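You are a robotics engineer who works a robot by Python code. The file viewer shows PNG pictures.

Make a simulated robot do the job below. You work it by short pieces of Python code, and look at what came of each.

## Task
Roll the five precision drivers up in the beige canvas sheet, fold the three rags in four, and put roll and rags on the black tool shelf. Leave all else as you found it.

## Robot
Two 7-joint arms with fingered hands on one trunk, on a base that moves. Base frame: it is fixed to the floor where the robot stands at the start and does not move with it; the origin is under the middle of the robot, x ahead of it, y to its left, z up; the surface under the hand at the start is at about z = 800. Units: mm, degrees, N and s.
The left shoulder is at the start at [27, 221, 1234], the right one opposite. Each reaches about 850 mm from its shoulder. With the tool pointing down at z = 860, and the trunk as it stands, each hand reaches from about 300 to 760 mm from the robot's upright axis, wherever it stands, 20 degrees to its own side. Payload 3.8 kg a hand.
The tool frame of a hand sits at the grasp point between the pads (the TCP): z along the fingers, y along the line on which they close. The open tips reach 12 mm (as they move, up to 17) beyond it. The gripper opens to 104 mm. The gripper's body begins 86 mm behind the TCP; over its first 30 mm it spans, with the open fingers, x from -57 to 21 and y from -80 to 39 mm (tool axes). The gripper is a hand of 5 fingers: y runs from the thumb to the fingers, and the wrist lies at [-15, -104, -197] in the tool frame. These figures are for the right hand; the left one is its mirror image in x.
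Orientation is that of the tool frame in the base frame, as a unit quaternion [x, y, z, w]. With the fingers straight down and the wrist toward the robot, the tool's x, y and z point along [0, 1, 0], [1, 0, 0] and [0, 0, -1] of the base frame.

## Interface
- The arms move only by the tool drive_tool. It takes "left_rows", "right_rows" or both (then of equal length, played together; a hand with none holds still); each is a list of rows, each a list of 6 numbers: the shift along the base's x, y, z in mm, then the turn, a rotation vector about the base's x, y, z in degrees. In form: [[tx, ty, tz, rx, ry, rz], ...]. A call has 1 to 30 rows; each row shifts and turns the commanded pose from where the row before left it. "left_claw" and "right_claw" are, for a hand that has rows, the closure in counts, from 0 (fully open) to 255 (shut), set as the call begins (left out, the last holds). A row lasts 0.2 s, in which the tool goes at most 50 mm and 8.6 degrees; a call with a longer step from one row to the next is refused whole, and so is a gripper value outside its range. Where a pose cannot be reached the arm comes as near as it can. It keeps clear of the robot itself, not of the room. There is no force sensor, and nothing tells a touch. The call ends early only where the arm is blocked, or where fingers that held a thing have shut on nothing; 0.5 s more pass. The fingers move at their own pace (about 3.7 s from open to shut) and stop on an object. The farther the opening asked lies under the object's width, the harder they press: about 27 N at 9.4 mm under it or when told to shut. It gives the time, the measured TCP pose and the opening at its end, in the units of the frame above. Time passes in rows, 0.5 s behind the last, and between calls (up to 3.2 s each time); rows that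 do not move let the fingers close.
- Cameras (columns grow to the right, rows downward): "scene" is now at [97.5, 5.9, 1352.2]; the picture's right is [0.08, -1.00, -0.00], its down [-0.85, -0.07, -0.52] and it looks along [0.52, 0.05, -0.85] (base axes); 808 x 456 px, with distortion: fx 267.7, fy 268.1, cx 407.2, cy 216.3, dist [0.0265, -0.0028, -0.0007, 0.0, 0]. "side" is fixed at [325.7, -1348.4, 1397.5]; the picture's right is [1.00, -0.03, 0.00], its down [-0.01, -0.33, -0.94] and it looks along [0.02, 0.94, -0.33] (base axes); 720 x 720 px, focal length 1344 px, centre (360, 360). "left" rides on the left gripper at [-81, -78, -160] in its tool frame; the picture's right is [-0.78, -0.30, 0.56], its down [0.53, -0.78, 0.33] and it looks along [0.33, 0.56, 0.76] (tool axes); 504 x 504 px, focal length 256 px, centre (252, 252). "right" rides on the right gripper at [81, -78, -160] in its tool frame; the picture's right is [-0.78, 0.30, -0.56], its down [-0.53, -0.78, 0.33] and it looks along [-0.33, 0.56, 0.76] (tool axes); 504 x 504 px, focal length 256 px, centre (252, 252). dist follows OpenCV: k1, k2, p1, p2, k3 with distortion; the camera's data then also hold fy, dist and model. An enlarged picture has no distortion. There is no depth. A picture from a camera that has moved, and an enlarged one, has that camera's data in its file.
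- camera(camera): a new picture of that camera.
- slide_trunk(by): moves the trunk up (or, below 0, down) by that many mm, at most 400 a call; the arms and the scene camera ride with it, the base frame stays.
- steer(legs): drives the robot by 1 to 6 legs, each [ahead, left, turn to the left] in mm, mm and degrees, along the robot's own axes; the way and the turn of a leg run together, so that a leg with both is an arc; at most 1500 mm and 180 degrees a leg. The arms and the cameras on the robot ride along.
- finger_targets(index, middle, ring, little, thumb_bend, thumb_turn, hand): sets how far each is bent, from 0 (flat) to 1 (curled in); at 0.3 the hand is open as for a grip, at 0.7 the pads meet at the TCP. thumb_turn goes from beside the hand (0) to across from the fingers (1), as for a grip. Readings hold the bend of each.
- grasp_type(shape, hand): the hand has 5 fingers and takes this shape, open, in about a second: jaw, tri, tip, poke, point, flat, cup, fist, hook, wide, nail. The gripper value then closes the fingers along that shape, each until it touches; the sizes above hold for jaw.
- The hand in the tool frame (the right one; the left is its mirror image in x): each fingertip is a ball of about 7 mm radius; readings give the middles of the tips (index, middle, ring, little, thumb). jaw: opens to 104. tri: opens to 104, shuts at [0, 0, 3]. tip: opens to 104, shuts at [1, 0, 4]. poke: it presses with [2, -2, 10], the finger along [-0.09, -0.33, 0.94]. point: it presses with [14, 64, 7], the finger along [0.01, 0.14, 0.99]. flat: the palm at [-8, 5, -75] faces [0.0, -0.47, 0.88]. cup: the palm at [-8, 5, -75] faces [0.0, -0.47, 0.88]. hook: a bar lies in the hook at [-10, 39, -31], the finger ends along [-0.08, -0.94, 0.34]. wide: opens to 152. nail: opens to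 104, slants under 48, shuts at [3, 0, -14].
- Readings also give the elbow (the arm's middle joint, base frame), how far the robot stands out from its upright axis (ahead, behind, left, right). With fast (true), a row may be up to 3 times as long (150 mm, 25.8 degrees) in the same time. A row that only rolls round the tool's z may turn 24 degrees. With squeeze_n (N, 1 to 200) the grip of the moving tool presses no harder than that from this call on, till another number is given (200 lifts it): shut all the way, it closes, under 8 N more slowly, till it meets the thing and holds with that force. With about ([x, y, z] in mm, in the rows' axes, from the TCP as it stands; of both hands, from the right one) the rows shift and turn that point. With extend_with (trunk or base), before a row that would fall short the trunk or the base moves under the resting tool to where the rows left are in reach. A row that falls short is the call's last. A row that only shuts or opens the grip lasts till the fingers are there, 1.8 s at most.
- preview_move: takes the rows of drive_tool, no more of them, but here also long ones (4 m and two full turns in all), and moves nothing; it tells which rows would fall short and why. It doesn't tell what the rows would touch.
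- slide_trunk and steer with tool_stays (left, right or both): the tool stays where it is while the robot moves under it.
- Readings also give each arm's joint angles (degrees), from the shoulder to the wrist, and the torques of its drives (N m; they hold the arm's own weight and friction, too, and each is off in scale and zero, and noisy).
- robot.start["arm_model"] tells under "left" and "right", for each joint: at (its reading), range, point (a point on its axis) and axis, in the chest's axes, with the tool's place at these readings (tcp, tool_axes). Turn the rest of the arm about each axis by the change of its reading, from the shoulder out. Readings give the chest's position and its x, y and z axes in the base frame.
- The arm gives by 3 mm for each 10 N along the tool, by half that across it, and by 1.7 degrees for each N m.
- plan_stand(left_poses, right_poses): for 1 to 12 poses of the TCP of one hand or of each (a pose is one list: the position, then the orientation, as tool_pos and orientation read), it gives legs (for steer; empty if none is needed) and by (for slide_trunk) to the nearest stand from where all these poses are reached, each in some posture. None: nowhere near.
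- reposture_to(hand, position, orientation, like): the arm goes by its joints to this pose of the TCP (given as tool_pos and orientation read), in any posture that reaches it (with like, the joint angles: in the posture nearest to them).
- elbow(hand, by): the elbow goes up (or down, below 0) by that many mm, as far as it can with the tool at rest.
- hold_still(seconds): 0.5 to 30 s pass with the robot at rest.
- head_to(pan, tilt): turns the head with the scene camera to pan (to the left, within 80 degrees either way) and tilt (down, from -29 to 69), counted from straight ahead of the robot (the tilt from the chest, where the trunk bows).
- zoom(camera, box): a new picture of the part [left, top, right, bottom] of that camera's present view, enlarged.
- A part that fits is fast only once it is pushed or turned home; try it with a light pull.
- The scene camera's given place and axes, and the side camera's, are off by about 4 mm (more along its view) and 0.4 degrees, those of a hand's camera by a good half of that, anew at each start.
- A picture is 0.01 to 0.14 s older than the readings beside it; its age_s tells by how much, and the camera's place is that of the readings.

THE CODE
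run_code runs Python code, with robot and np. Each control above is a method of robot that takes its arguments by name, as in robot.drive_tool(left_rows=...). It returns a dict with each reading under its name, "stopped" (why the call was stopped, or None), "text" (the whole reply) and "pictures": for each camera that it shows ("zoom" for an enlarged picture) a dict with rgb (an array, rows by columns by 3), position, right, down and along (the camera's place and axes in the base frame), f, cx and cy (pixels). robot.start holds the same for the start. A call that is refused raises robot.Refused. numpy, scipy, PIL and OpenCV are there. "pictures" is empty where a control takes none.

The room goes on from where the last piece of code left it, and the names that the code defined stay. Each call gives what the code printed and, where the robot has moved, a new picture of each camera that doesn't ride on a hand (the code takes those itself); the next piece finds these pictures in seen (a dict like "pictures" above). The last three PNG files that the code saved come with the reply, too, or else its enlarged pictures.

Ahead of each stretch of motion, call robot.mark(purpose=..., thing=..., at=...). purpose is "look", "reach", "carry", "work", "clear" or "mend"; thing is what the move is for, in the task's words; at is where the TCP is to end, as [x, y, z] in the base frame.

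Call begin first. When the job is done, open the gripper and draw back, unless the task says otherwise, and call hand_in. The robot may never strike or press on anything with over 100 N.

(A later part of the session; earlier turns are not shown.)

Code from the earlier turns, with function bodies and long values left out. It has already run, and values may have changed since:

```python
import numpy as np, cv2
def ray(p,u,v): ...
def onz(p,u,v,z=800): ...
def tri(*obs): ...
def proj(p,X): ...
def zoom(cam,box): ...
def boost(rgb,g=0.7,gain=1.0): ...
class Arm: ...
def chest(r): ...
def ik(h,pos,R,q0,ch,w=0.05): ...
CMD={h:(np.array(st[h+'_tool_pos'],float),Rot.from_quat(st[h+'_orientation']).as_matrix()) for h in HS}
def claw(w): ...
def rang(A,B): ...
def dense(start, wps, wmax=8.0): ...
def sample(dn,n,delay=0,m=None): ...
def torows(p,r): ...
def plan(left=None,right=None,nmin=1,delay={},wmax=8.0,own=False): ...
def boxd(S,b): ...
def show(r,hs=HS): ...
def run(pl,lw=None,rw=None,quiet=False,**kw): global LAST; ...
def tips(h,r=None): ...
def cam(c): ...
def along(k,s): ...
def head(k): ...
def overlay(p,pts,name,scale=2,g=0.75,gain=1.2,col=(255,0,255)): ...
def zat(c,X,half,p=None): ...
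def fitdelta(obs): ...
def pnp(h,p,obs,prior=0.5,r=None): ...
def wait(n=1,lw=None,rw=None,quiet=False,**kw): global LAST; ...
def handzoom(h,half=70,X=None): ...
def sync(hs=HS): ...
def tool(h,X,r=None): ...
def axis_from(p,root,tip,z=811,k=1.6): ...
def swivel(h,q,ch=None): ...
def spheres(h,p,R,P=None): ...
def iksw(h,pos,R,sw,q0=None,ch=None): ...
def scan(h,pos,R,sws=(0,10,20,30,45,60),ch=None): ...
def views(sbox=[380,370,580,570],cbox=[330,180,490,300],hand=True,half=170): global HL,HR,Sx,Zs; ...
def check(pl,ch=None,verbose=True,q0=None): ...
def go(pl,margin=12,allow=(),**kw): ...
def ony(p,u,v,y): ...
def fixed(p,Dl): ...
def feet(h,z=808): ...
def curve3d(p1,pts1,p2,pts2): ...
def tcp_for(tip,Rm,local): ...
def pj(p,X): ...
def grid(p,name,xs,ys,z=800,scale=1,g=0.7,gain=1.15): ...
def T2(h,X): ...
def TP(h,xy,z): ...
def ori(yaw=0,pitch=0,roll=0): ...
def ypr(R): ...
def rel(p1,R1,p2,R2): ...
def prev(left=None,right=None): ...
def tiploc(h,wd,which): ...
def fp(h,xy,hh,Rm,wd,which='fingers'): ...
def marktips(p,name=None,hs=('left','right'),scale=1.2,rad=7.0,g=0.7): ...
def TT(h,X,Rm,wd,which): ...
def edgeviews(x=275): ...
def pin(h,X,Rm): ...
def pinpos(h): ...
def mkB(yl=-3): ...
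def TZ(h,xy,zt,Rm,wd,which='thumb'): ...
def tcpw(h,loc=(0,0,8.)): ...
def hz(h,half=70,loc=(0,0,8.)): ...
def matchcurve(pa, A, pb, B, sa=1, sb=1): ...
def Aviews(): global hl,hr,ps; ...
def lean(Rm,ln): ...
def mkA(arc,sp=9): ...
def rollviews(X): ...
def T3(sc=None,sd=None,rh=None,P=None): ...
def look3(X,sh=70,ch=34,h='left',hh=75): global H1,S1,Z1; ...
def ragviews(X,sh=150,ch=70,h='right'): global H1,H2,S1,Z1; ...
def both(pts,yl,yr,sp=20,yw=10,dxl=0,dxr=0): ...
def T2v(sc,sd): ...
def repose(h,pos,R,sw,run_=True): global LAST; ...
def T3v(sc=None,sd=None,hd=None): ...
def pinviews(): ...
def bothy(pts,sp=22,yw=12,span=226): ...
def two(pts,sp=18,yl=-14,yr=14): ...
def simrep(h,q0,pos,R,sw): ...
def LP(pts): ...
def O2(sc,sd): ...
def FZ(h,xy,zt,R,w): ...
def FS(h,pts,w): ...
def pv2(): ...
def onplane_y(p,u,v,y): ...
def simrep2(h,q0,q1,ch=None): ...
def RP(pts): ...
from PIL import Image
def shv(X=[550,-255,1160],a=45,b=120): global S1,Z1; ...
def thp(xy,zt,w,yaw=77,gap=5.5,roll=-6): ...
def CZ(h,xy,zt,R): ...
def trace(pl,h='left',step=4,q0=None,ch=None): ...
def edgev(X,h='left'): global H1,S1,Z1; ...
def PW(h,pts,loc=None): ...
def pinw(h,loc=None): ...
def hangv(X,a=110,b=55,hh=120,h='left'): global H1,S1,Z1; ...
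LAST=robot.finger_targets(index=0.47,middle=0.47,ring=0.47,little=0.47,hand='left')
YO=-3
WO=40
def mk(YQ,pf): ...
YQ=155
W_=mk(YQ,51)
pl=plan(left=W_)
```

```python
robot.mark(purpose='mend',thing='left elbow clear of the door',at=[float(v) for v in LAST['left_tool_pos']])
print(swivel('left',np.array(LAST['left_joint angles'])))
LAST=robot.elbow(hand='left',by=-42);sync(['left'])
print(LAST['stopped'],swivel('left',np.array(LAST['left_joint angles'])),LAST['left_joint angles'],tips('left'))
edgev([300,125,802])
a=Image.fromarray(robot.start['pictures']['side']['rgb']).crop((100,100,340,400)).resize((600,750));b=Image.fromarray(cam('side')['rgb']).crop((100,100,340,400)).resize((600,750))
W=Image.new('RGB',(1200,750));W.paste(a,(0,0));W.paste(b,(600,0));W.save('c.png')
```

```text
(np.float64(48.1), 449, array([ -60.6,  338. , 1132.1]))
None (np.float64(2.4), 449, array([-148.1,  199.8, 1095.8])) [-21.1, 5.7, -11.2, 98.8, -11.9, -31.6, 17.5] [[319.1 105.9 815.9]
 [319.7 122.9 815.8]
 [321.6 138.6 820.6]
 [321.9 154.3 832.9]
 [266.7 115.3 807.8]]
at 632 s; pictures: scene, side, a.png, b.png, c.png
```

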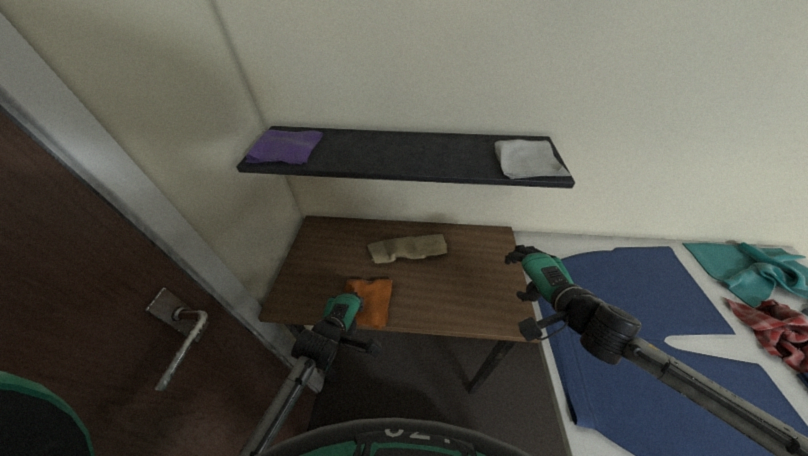

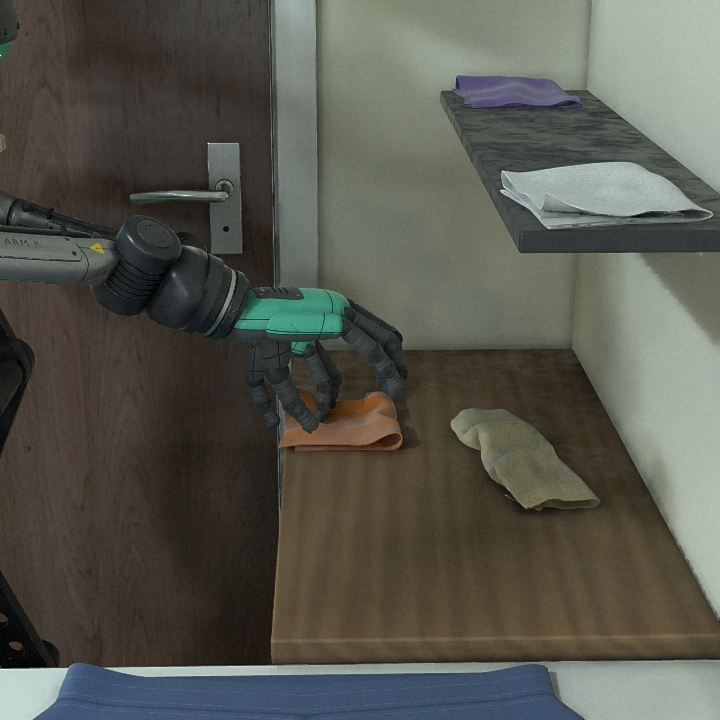

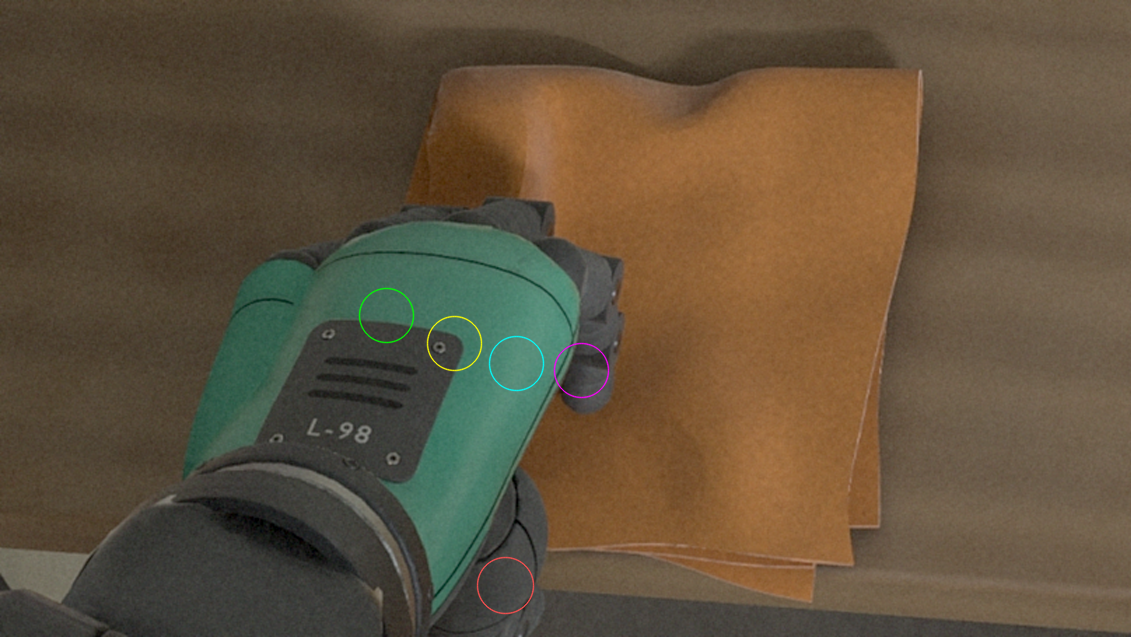

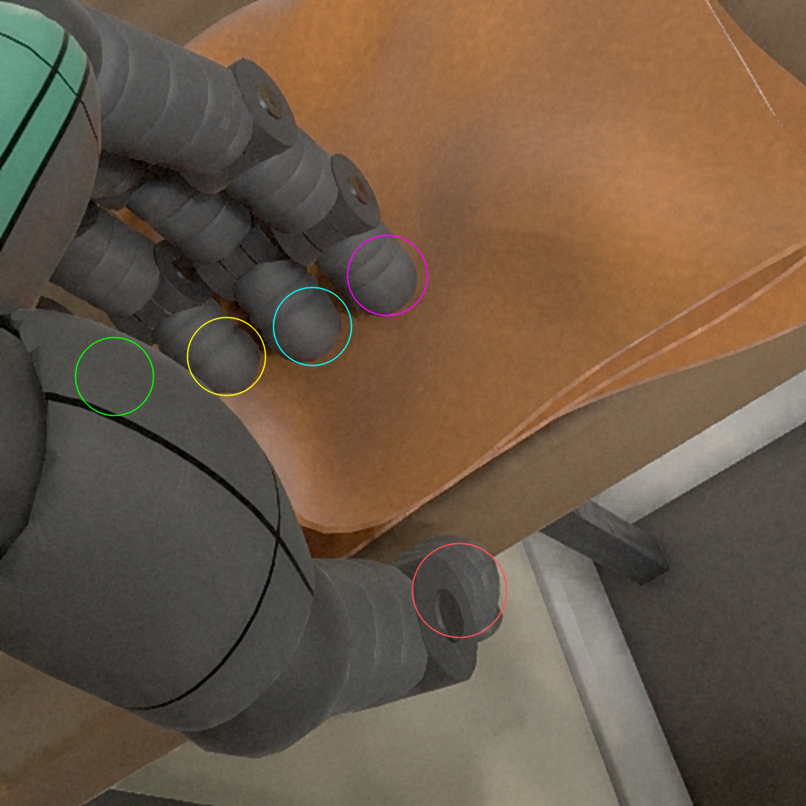

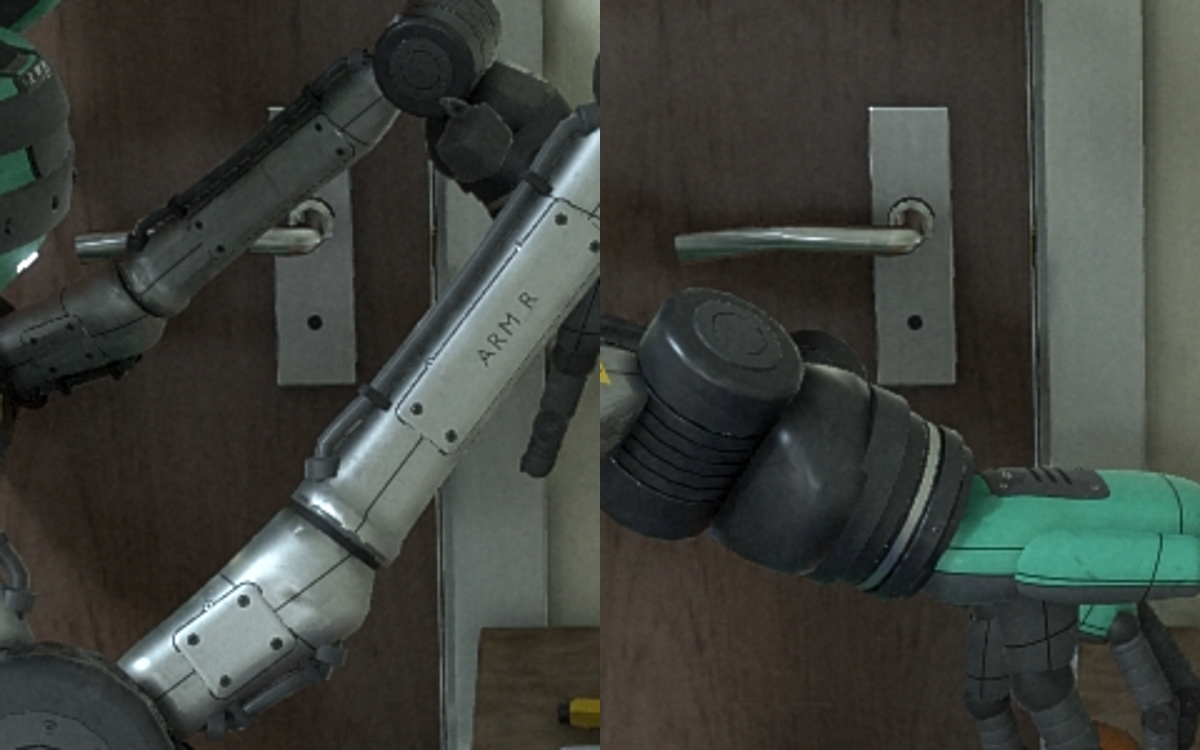

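```python
YQ=124
W_=FS('left',[((315,YQ),814.6,YO,10,3),((298,YQ),814.6,YO,27,5)],WO)
robot.mark(purpose='work',thing='orange rag: slide its open end over the table edge',at=[float(v) for v in FZ('left',[281,YQ],814.6,ori(YO,43),WO)])
go(plan(left=W_),allow=('left table',))
assert LAST['left_elbow'][1]<265
W_=FS('left',[((281,YQ),814.6,YO,43,4.5)],WO)
go(plan(left=W_),allow=('left table',))
print(tips('left'))
edgev([280,YQ,802])
```

```text
left end q [-29.2  -4.3  -2.5  91.9 -21.7   1.1  16. ] elbow [-186.7  153.2 1109.4]
rows 6 {} {'q2': (np.float64(-4.3), 6)}
t 633.9 stopped None chest [-110.6, -44.4, 1377.4]
left [273.5 112.6 806.5] err [ 0.4 -0.3  1. ] 0.4 w 39.3 elbow [-187.1, 156.9, 1108.9] q [-29.2, -3.7, -2.8, 92.2, -23.5, 1.0, 18.5] tq [-0.96, -1.06, -0.62, 4.2, 0.02, 0.1, -0.1]
    tips [[-6.0, 26.7, 4.2], [10.7, 27.7, 3.8], [26.9, 28.2, -0.1], [42.6, 29.7, -12.2], [0.6, -26.7, 3.6]]
left end q [-27.6 -10.6   5.9  77.3 -22.5  31.8  10.5] elbow [-178.   126.1 1109.2]
rows 5 {} {'q2': (np.float64(-10.6), 5)}
left hand would fall short: row 3 (row 3: the arm would meet the robot's body; short by 3.0 mm and 3.0 degrees; the last pose is in reach with the trunk moved by -50.0 mm; with extend_with the robot looks for a place from which the rows are in reach)
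left fingertips at the last pose, as now bent (base frame): [[282.0, 106.0, 814.0], [284.0, 123.0, 815.0], [282.0, 139.0, 818.0], [276.0, 155.0, 828.0], [242.0, 114.0, 778.0]]
NOT RUN: ['preview']
Traceback (most recent call last):
  File "code322", line 7, in <module>
    go(plan(left=W_),allow=('left table',))
    ~~^^^^^^^^^^^^^^^^^^^^^^^^^^^^^^^^^^^^^
  File "code47", line 31, in go
    if bad: print('NOT RUN:',bad);raise SystemExit
                                  ^^^^^^^^^^^^^^^^
SystemExit
at 634 s; pictures: scene, side
```

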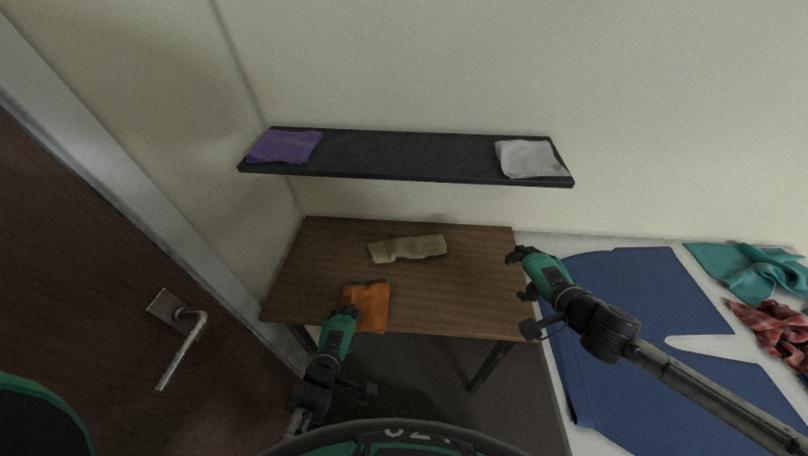

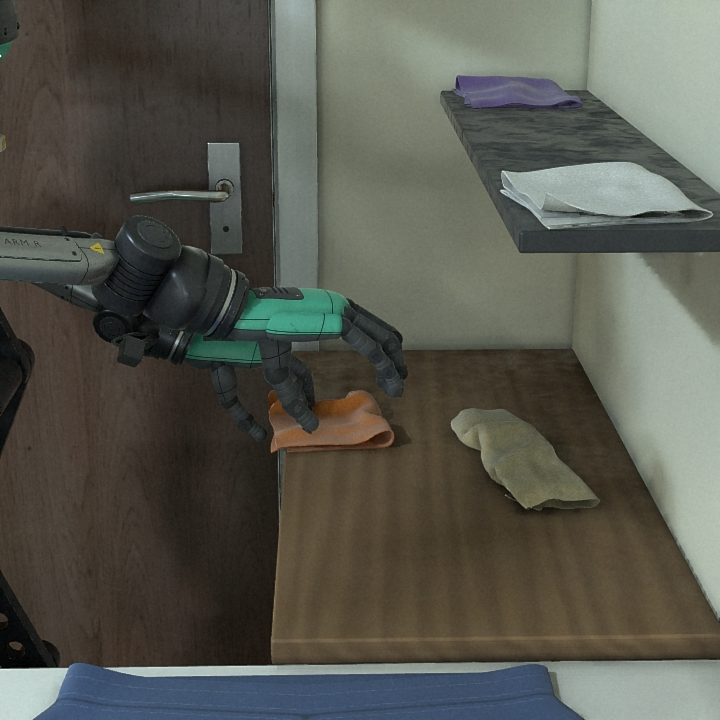

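```python
for YQ,pf,yw,nm in [(124,38,-3,5),(124,43,-3,9),(135,43,-3,6),(148,43,-3,6),(148,48,-3,7),(135,43,-8,6)]:
    pl=plan(left=FS('left',[((281,YQ),814.6,yw,pf,5)],WO),nmin=nm)
    res=check(pl)
    print(YQ,pf,yw,robot.preview_move(left_rows=torows(*pl['left']))['text'][:110].replace('\n',' '))
edgev([280,124,802])
```

```text
left end q [-29.8  -9.8   3.8  83.2 -23.8  22.8  12.8] elbow [-188.2  129.1 1113. ]
rows 5 {} {'q2': (np.float64(-9.8), 5)}
124 38 -3 every row is in reach left fingertips at the last pose, as now bent (base frame): [[282.0, 106.0, 814.0], [284
left end q [-27.6 -10.7   6.   77.3 -22.8  31.8  10.7] elbow [-177.9  125.5 1109.3]
rows 9 {} {'q2': (np.float64(-10.7), 9)}
124 43 -3 every row is in reach left fingertips at the last pose, as now bent (base frame): [[282.0, 106.0, 814.0], [284
left end q [-27.7  -9.2   6.1  77.6 -22.2  31.7  11.7] elbow [-178.7  133.1 1108.3]
rows 6 {} {'q2': (np.float64(-9.2), 6)}
135 43 -3 every row is in reach left fingertips at the last pose, as now bent (base frame): [[282.0, 117.0, 814.0], [284
left end q [-27.7  -7.6   6.3  77.7 -21.8  31.6  13. ] elbow [-179.3  141.6 1107.3]
rows 7 {} {'q2': (np.float64(-7.6), 6)}
148 43 -3 every row is in reach left fingertips at the last pose, as now bent (base frame): [[282.0, 130.0, 814.0], [284
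left end q [-24.9  -8.    8.   71.  -20.5  40.6  10.8] elbow [-165.8  140.3 1102.4]
rows 7 {} {'q2': (np.float64(-8.2), 5)}
148 48 -3 every row is in reach left fingertips at the last pose, as now bent (base frame): [[282.0, 130.0, 814.0], [284
left end q [-27.5  -3.3   2.6  77.5 -22.   31.5  15.3] elbow [-179.1  161.5 1105.4]
rows 6 {} {'q2': (np.float64(-4.4), 1)}
135 43 -8 every row is in reach left fingertips at the last pose, as now bent (base frame): [[281.0, 117.0, 814.0], [285
at 634 s; pictures: scene, side, c.png, a.png, b.png
```

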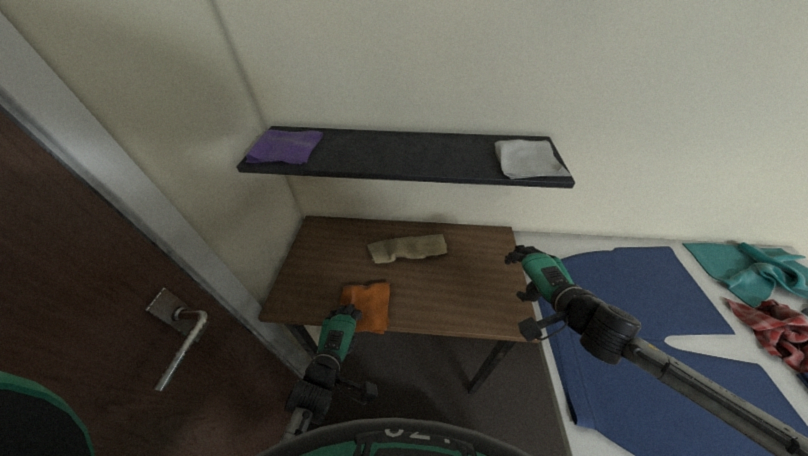

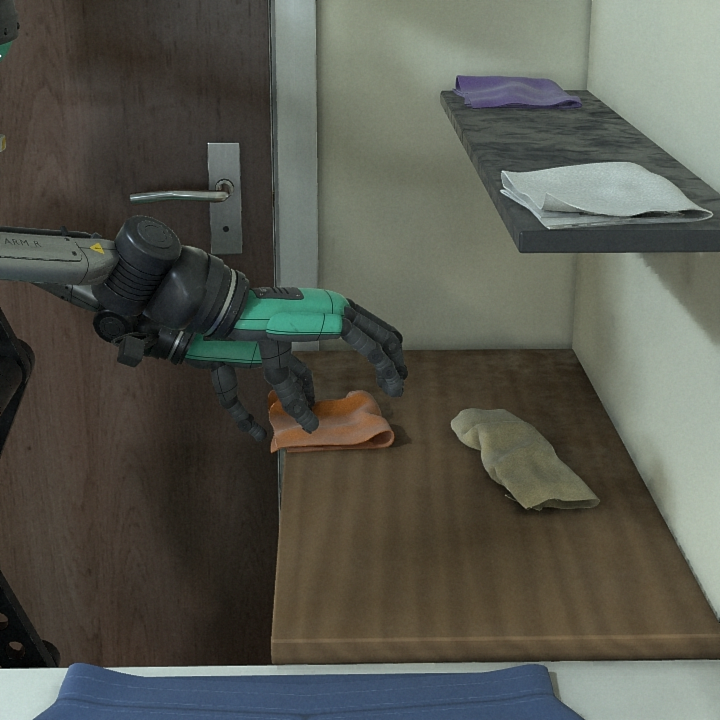

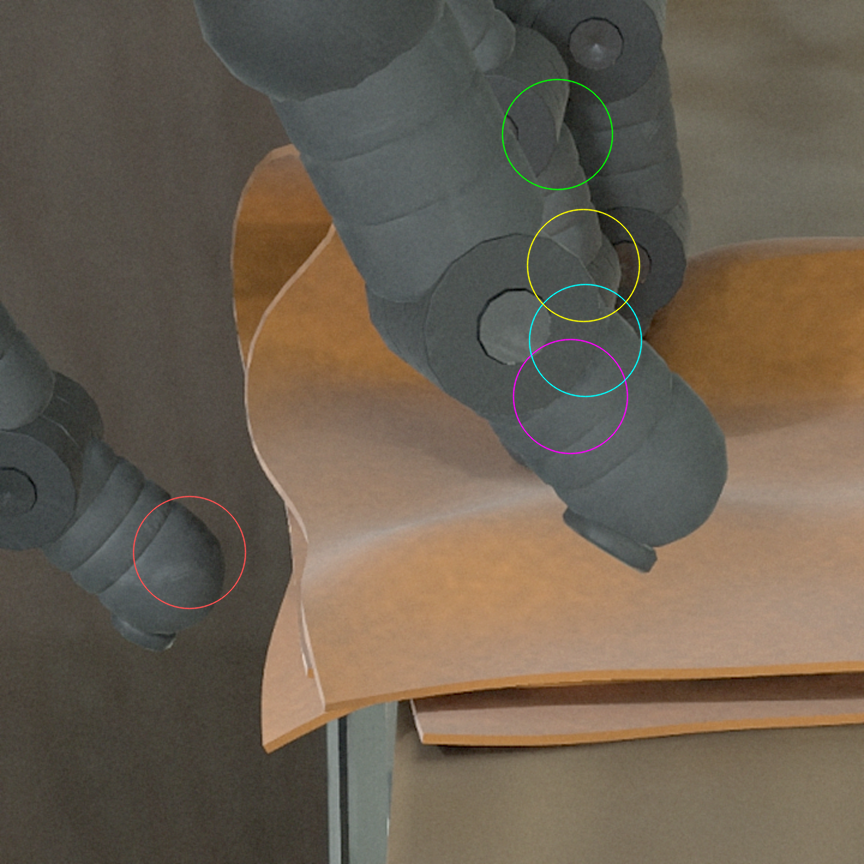

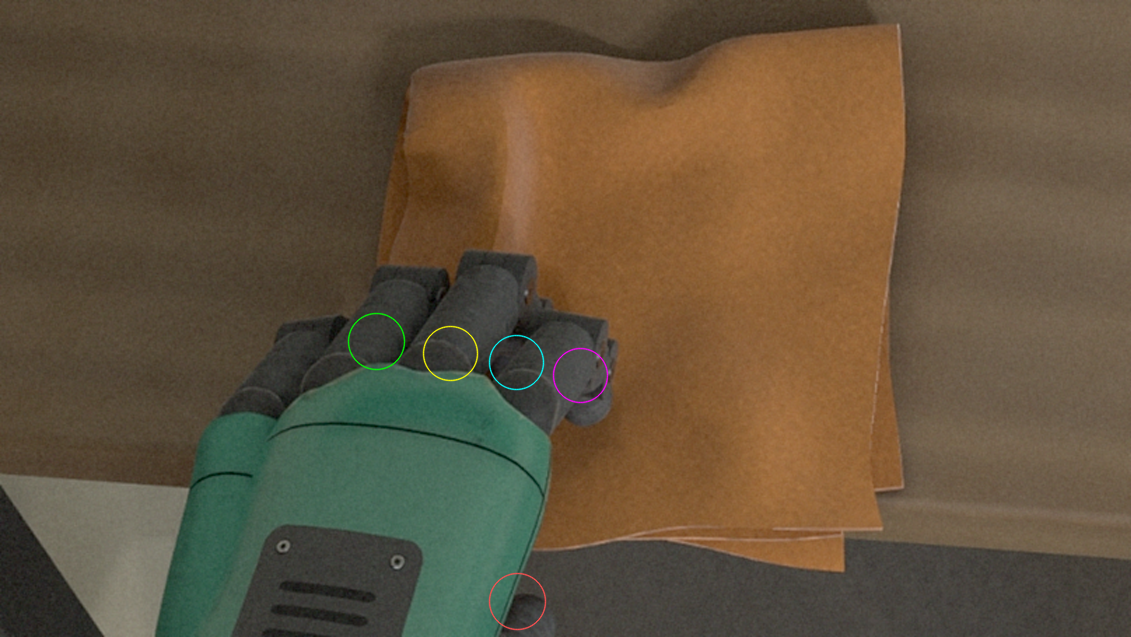

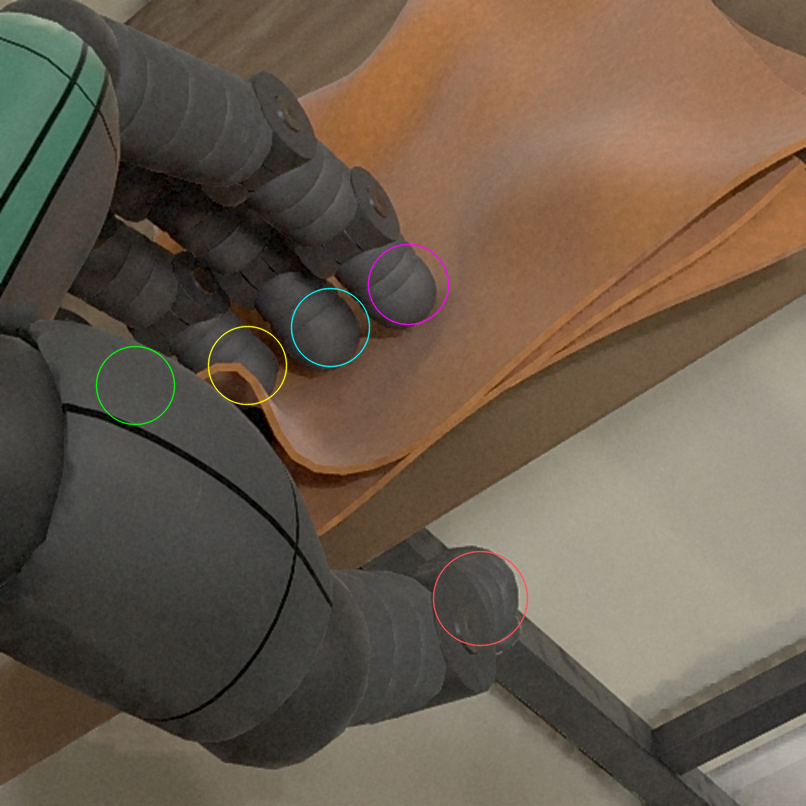

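```python
YQ=143;YO=-6;Rg=ori(YO,47)
pl=plan(left=FS('left',[((281.5,YQ),814.2,YO,47,5)],WO),nmin=7)
go(pl,allow=('left table',))
assert LAST['left_elbow'][1]<295
print(tips('left'))
edgev([275,YQ,802])
```

```text
left end q [-25.3  -5.3   5.7  72.2 -21.   38.8  12.9] elbow [-168.4  152.7 1102. ]
rows 7 {} {'q2': (np.float64(-5.9), 4)}
t 635.8 stopped None chest [-110.5, -44.4, 1377.2]
left [260.6 132.1 797.8] err [-0.7 -0.7  1.2] 0.2 w 39.0 elbow [-170.0, 172.0, 1101.9] q [-25.7, -1.1, 0.2, 72.4, -10.7, 37.8, 7.1] tq [-0.18, 0.71, 0.0, 4.36, 0.19, 0.41, -0.11]
    tips [[-6.0, 26.7, 4.2], [12.0, 26.4, 3.8], [26.9, 28.2, -0.1], [42.6, 29.7, -12.2], [0.6, -26.7, 3.6]]
[[281.1 123.9 814.5]
 [282.5 141.9 814.6]
 [282.4 156.9 818.5]
 [276.3 173.3 827.8]
 [245.2 134.3 775.8]]
at 636 s; pictures: scene, side, c.png, a.png, b.png
```

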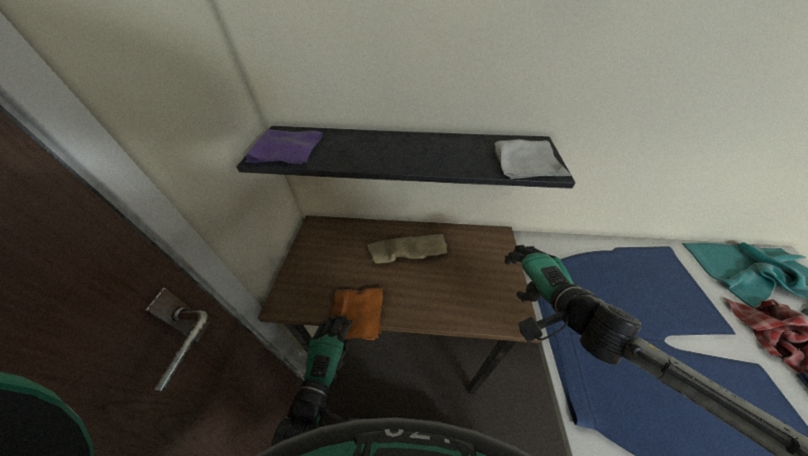

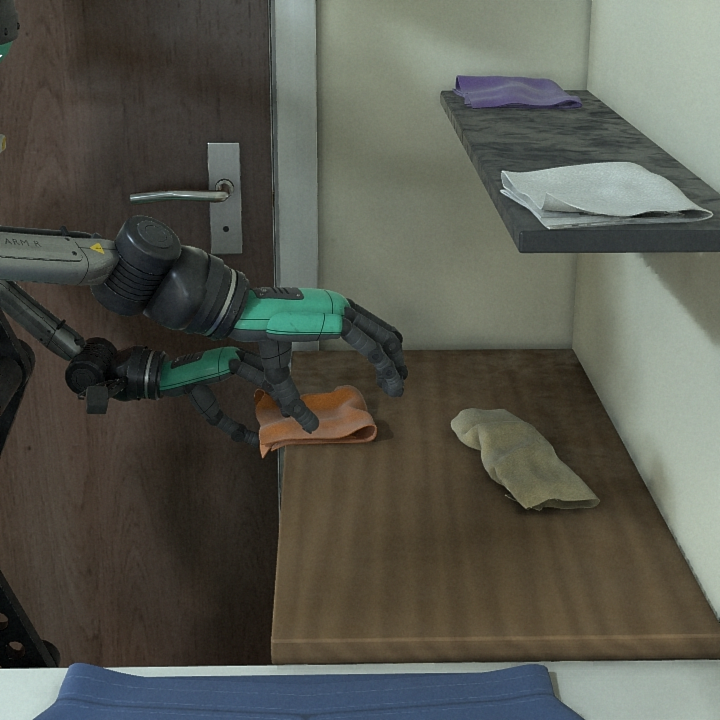

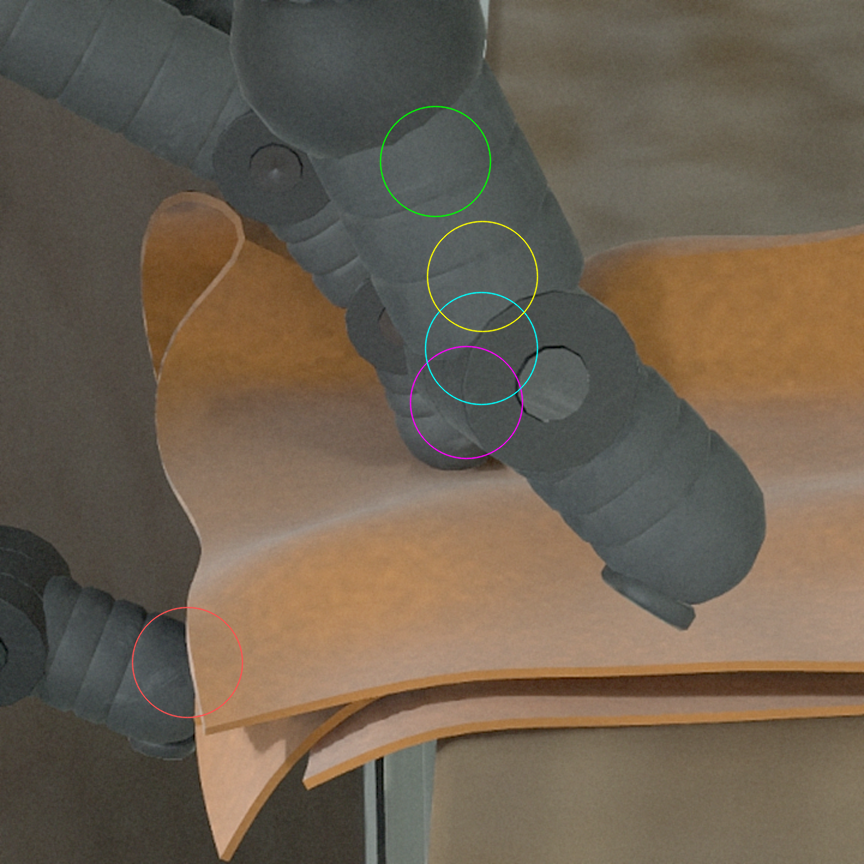

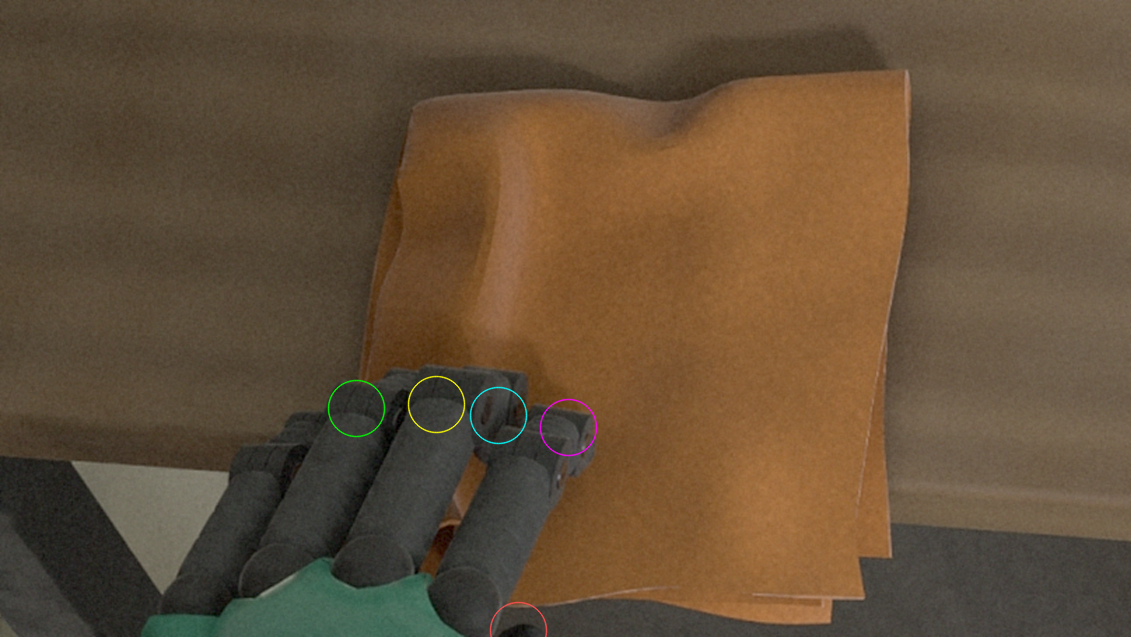

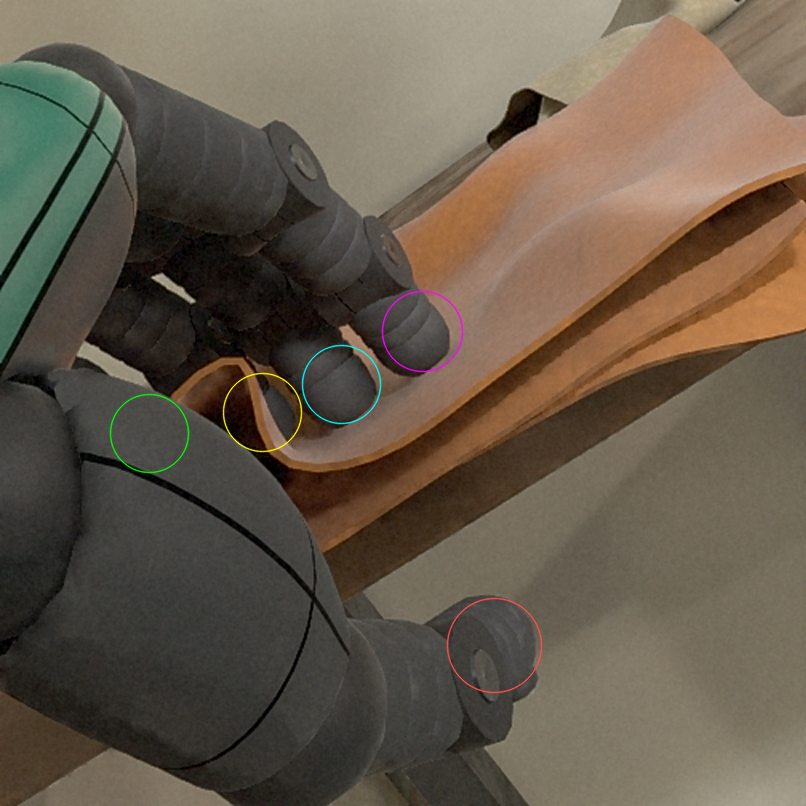

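```python
robot.mark(purpose='reach',thing='orange rag',at=[float(v) for v in FZ('left',[280,YQ],815,Rg,10)])
pl=plan(left=[(FZ('left',[280,YQ],815,Rg,10),Rg,2.0)],nmin=9)
go(pl,lw=0,squeeze_n=15,allow=('left table',))
print(tips('left'))
edgev([275,YQ,806])
```

```text
left end q [-26.2  -1.   -0.   75.6 -10.9  35.    7.4] elbow [-172.7  171.6 1102.4]
rows 9 {} {'q2': (np.float64(-1.1), 1)}
t 640.2 stopped None chest [-110.4, -44.0, 1377.2]
left [269.9 131.9 808.6] err [-0.   0.2  0.2] 0.1 w 9.4 elbow [-173.1, 172.1, 1103.1] q [-26.2, -0.9, -0.1, 75.6, -10.7, 35.0, 7.5] tq [0.82, 0.57, -0.42, 5.71, 0.15, 0.98, -0.02]
    tips [[-5.4, 20.0, 4.0], [11.5, 20.9, 4.2], [27.4, 15.6, -0.7], [41.8, 16.4, -13.0], [-0.6, 6.7, 1.4]]
[[285.8 124.8 820.5]
 [288.3 141.6 821. ]
 [282.8 158.1 820.4]
 [275.9 173.3 829.4]
 [275.4 130.7 812.5]]
at 640 s; pictures: scene, side, c.png, a.png, b.png
```

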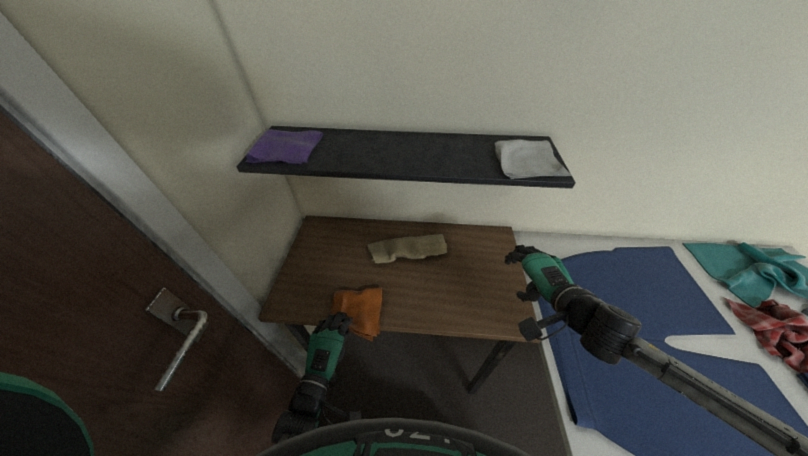

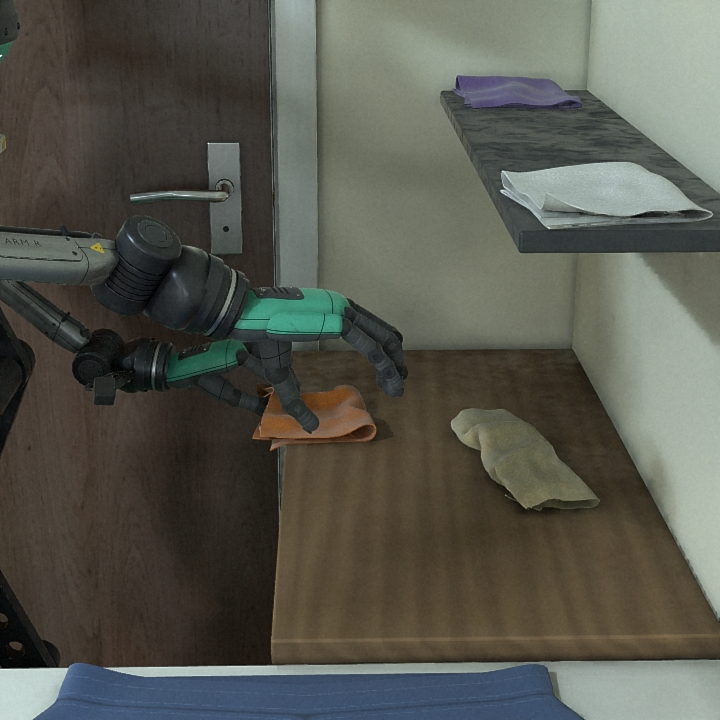

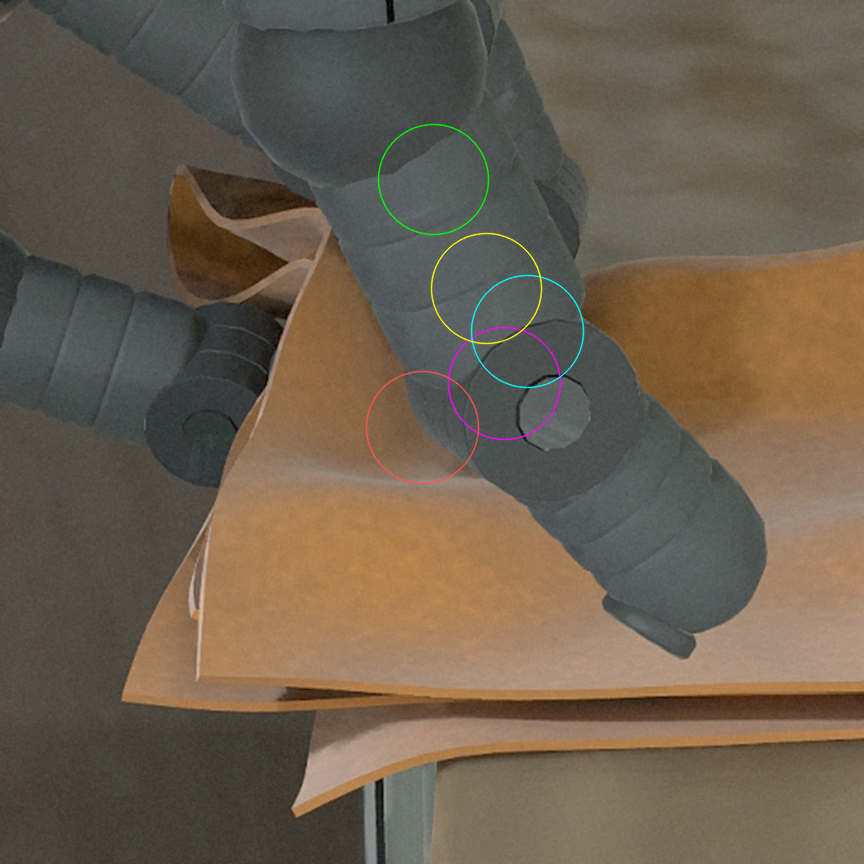

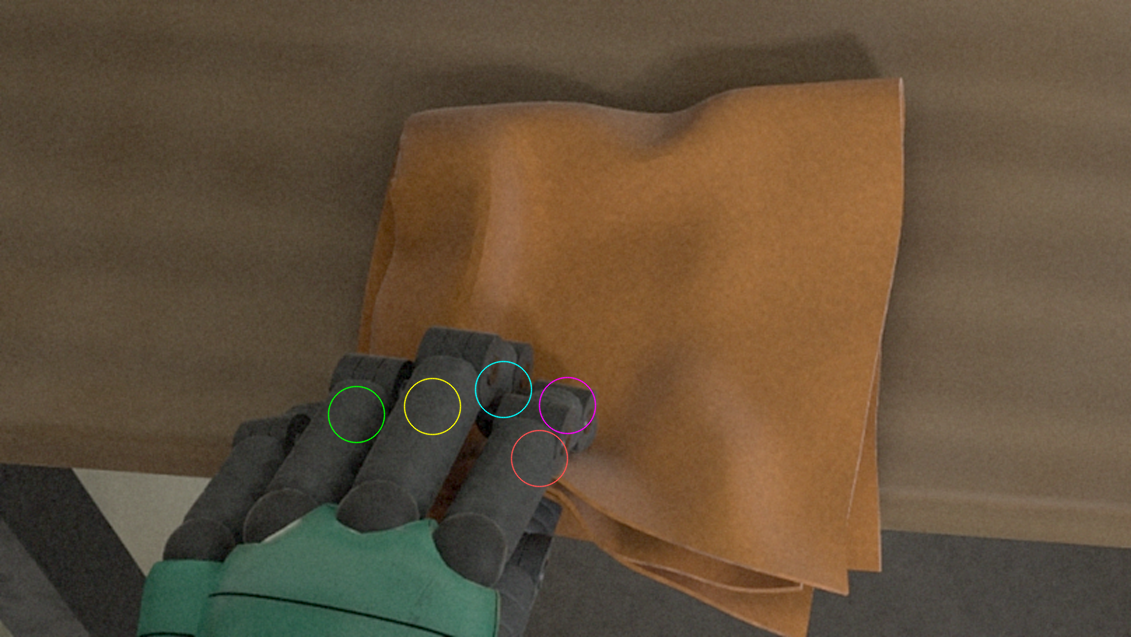

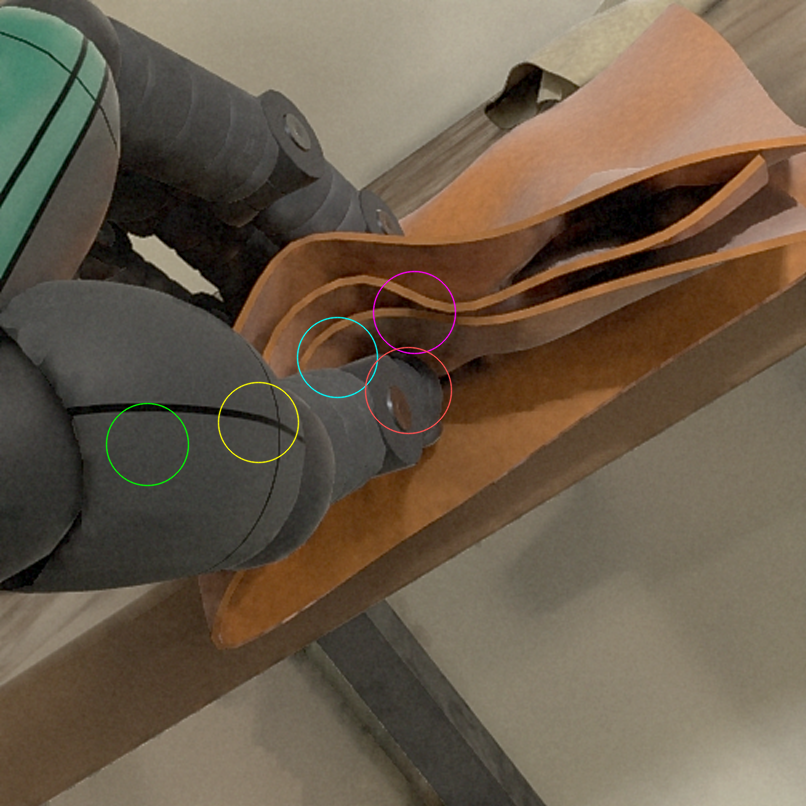

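```python
p0,R0=CMD['left']
robot.mark(purpose='mend',thing='orange rag: take the bottom layer too',at=[float(v) for v in p0+[16,0,26]])
pl=plan(left=[(p0+[-1,0,-3],R0,1.0)],nmin=7)
go(pl,lw=52,allow=('left table',))
print(tips('left'))
edgev([268,YQ,795])
```

```text
left end q [-25.9  -1.1  -0.   74.7 -10.8  35.6   7.2] elbow [-171.2  171.7 1101.8]
rows 7 {} {'q2': (np.float64(-1.1), 4)}
t 642.6 stopped None chest [-110.4, -44.0, 1377.2]
left [268.8 131.6 805. ] err [-0.1 -0.1 -0.4] 0.1 w 50.9 elbow [-171.2, 172.1, 1102.0] q [-25.8, -1.0, -0.1, 74.6, -10.7, 35.6, 7.3] tq [1.17, -0.24, -0.21, 5.26, 0.19, 1.23, -0.05]
    tips [[-6.1, 33.2, 3.6], [12.4, 33.2, 4.0], [28.0, 32.8, 0.4], [42.4, 35.7, -11.6], [-0.2, -33.9, 2.3]]
[[293.3 123.  826.8]
 [295.5 141.3 826.5]
 [294.3 157.1 828.6]
 [289.  172.2 838.9]
 [247.5 133.6 778.6]]
at 643 s; pictures: scene, side, c.png, a.png, b.png
```

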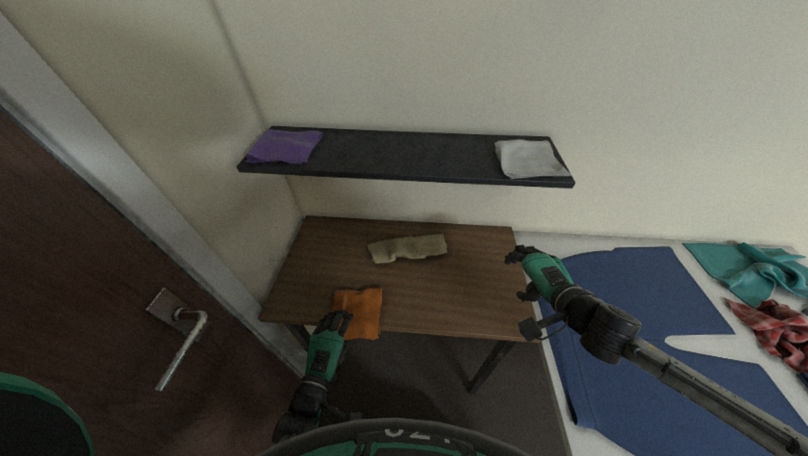

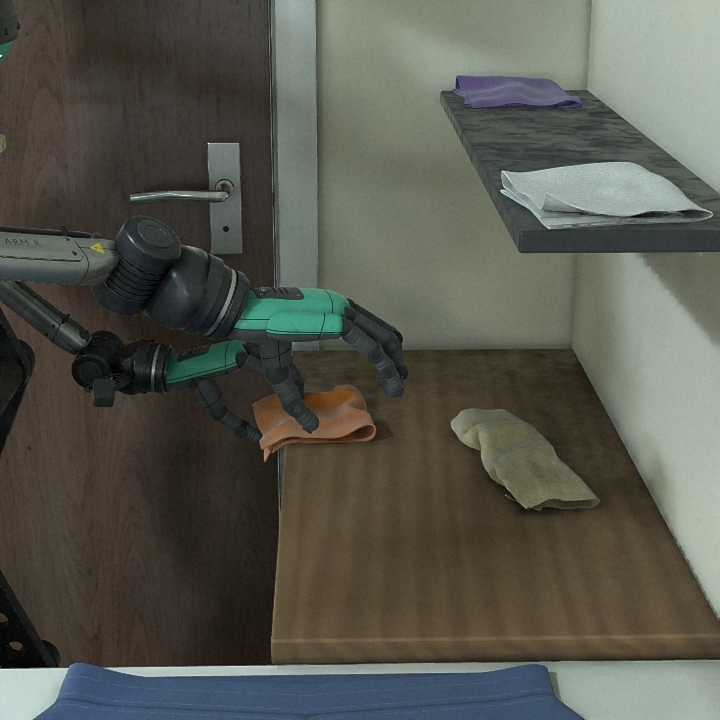

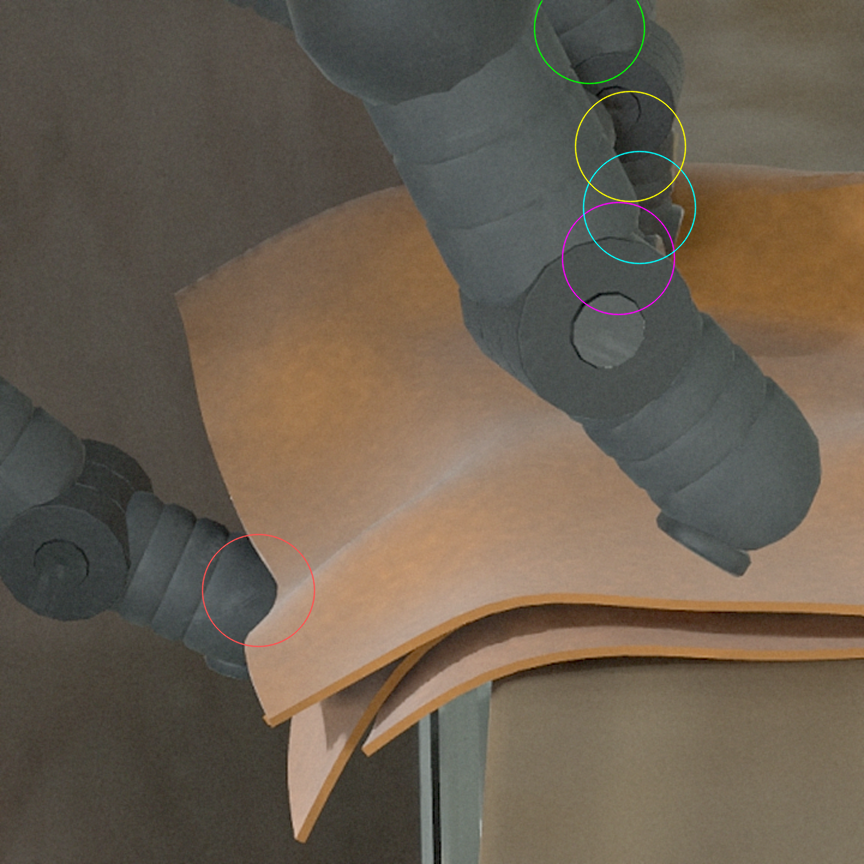

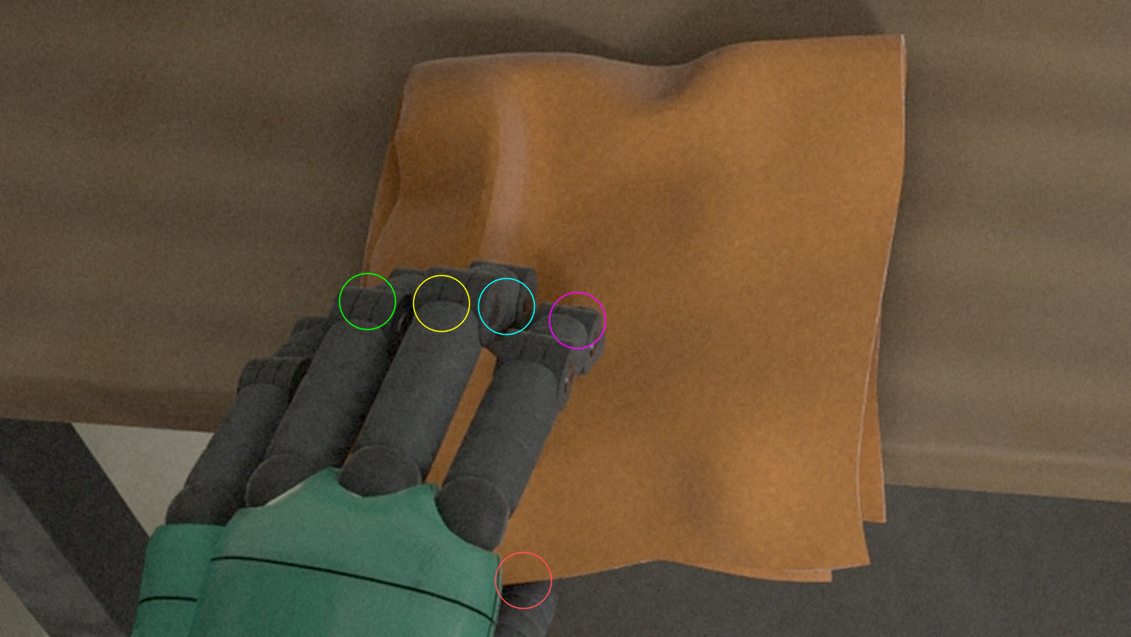

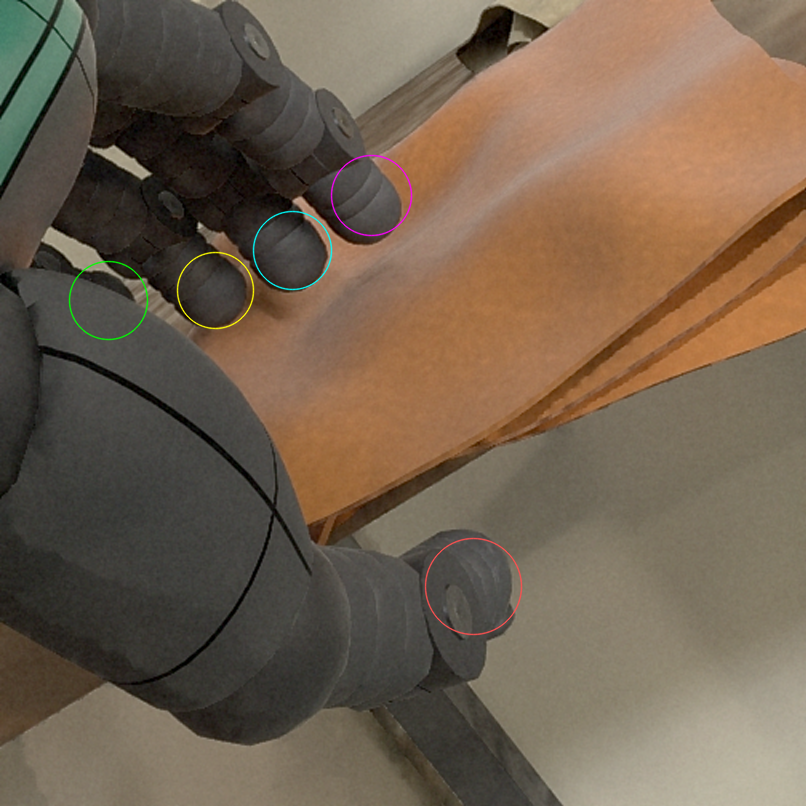

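```python
p0,R0=CMD['left']
pl=plan(left=[(p0+[10,0,-1],R0,4),(p0+[25,0,0],R0,5),(p0+[27.5,0,12],R0,5),(p0+[28,0,36],R0,6)])
go(pl,lw=62,allow=('left table',))
print(tips('left'))
edgev([272,YQ,805])
```

```text
left end q [-26.6  -0.3  -1.   83.6 -11.   27.4   8.6] elbow [-174.7  175.4 1103.1]
rows 14 {} {'q2': (np.float64(-1.1), 0)}
t 645.7 stopped None chest [-110.4, -44.0, 1377.2]
left [296.7 131.9 841.5] err [-0.2  0.2  0.1] 0.1 w 60.3 elbow [-175.0, 176.0, 1102.8] q [-26.7, -0.1, -1.1, 83.7, -10.7, 27.3, 8.6] tq [0.88, 0.64, -0.46, 6.38, 0.14, 1.13, -0.01]
    tips [[-6.8, 37.5, 4.6], [11.0, 38.0, 4.5], [28.2, 38.7, -0.2], [42.9, 37.8, -11.2], [0.4, -39.1, 2.9]]
[[324.8 122.2 865.8]
 [326.9 139.9 866.2]
 [325.8 157.3 869.9]
 [318.7 172.8 876.7]
 [272.3 134.8 810.9]]
at 646 s; pictures: scene, side, c.png, a.png, b.png
```

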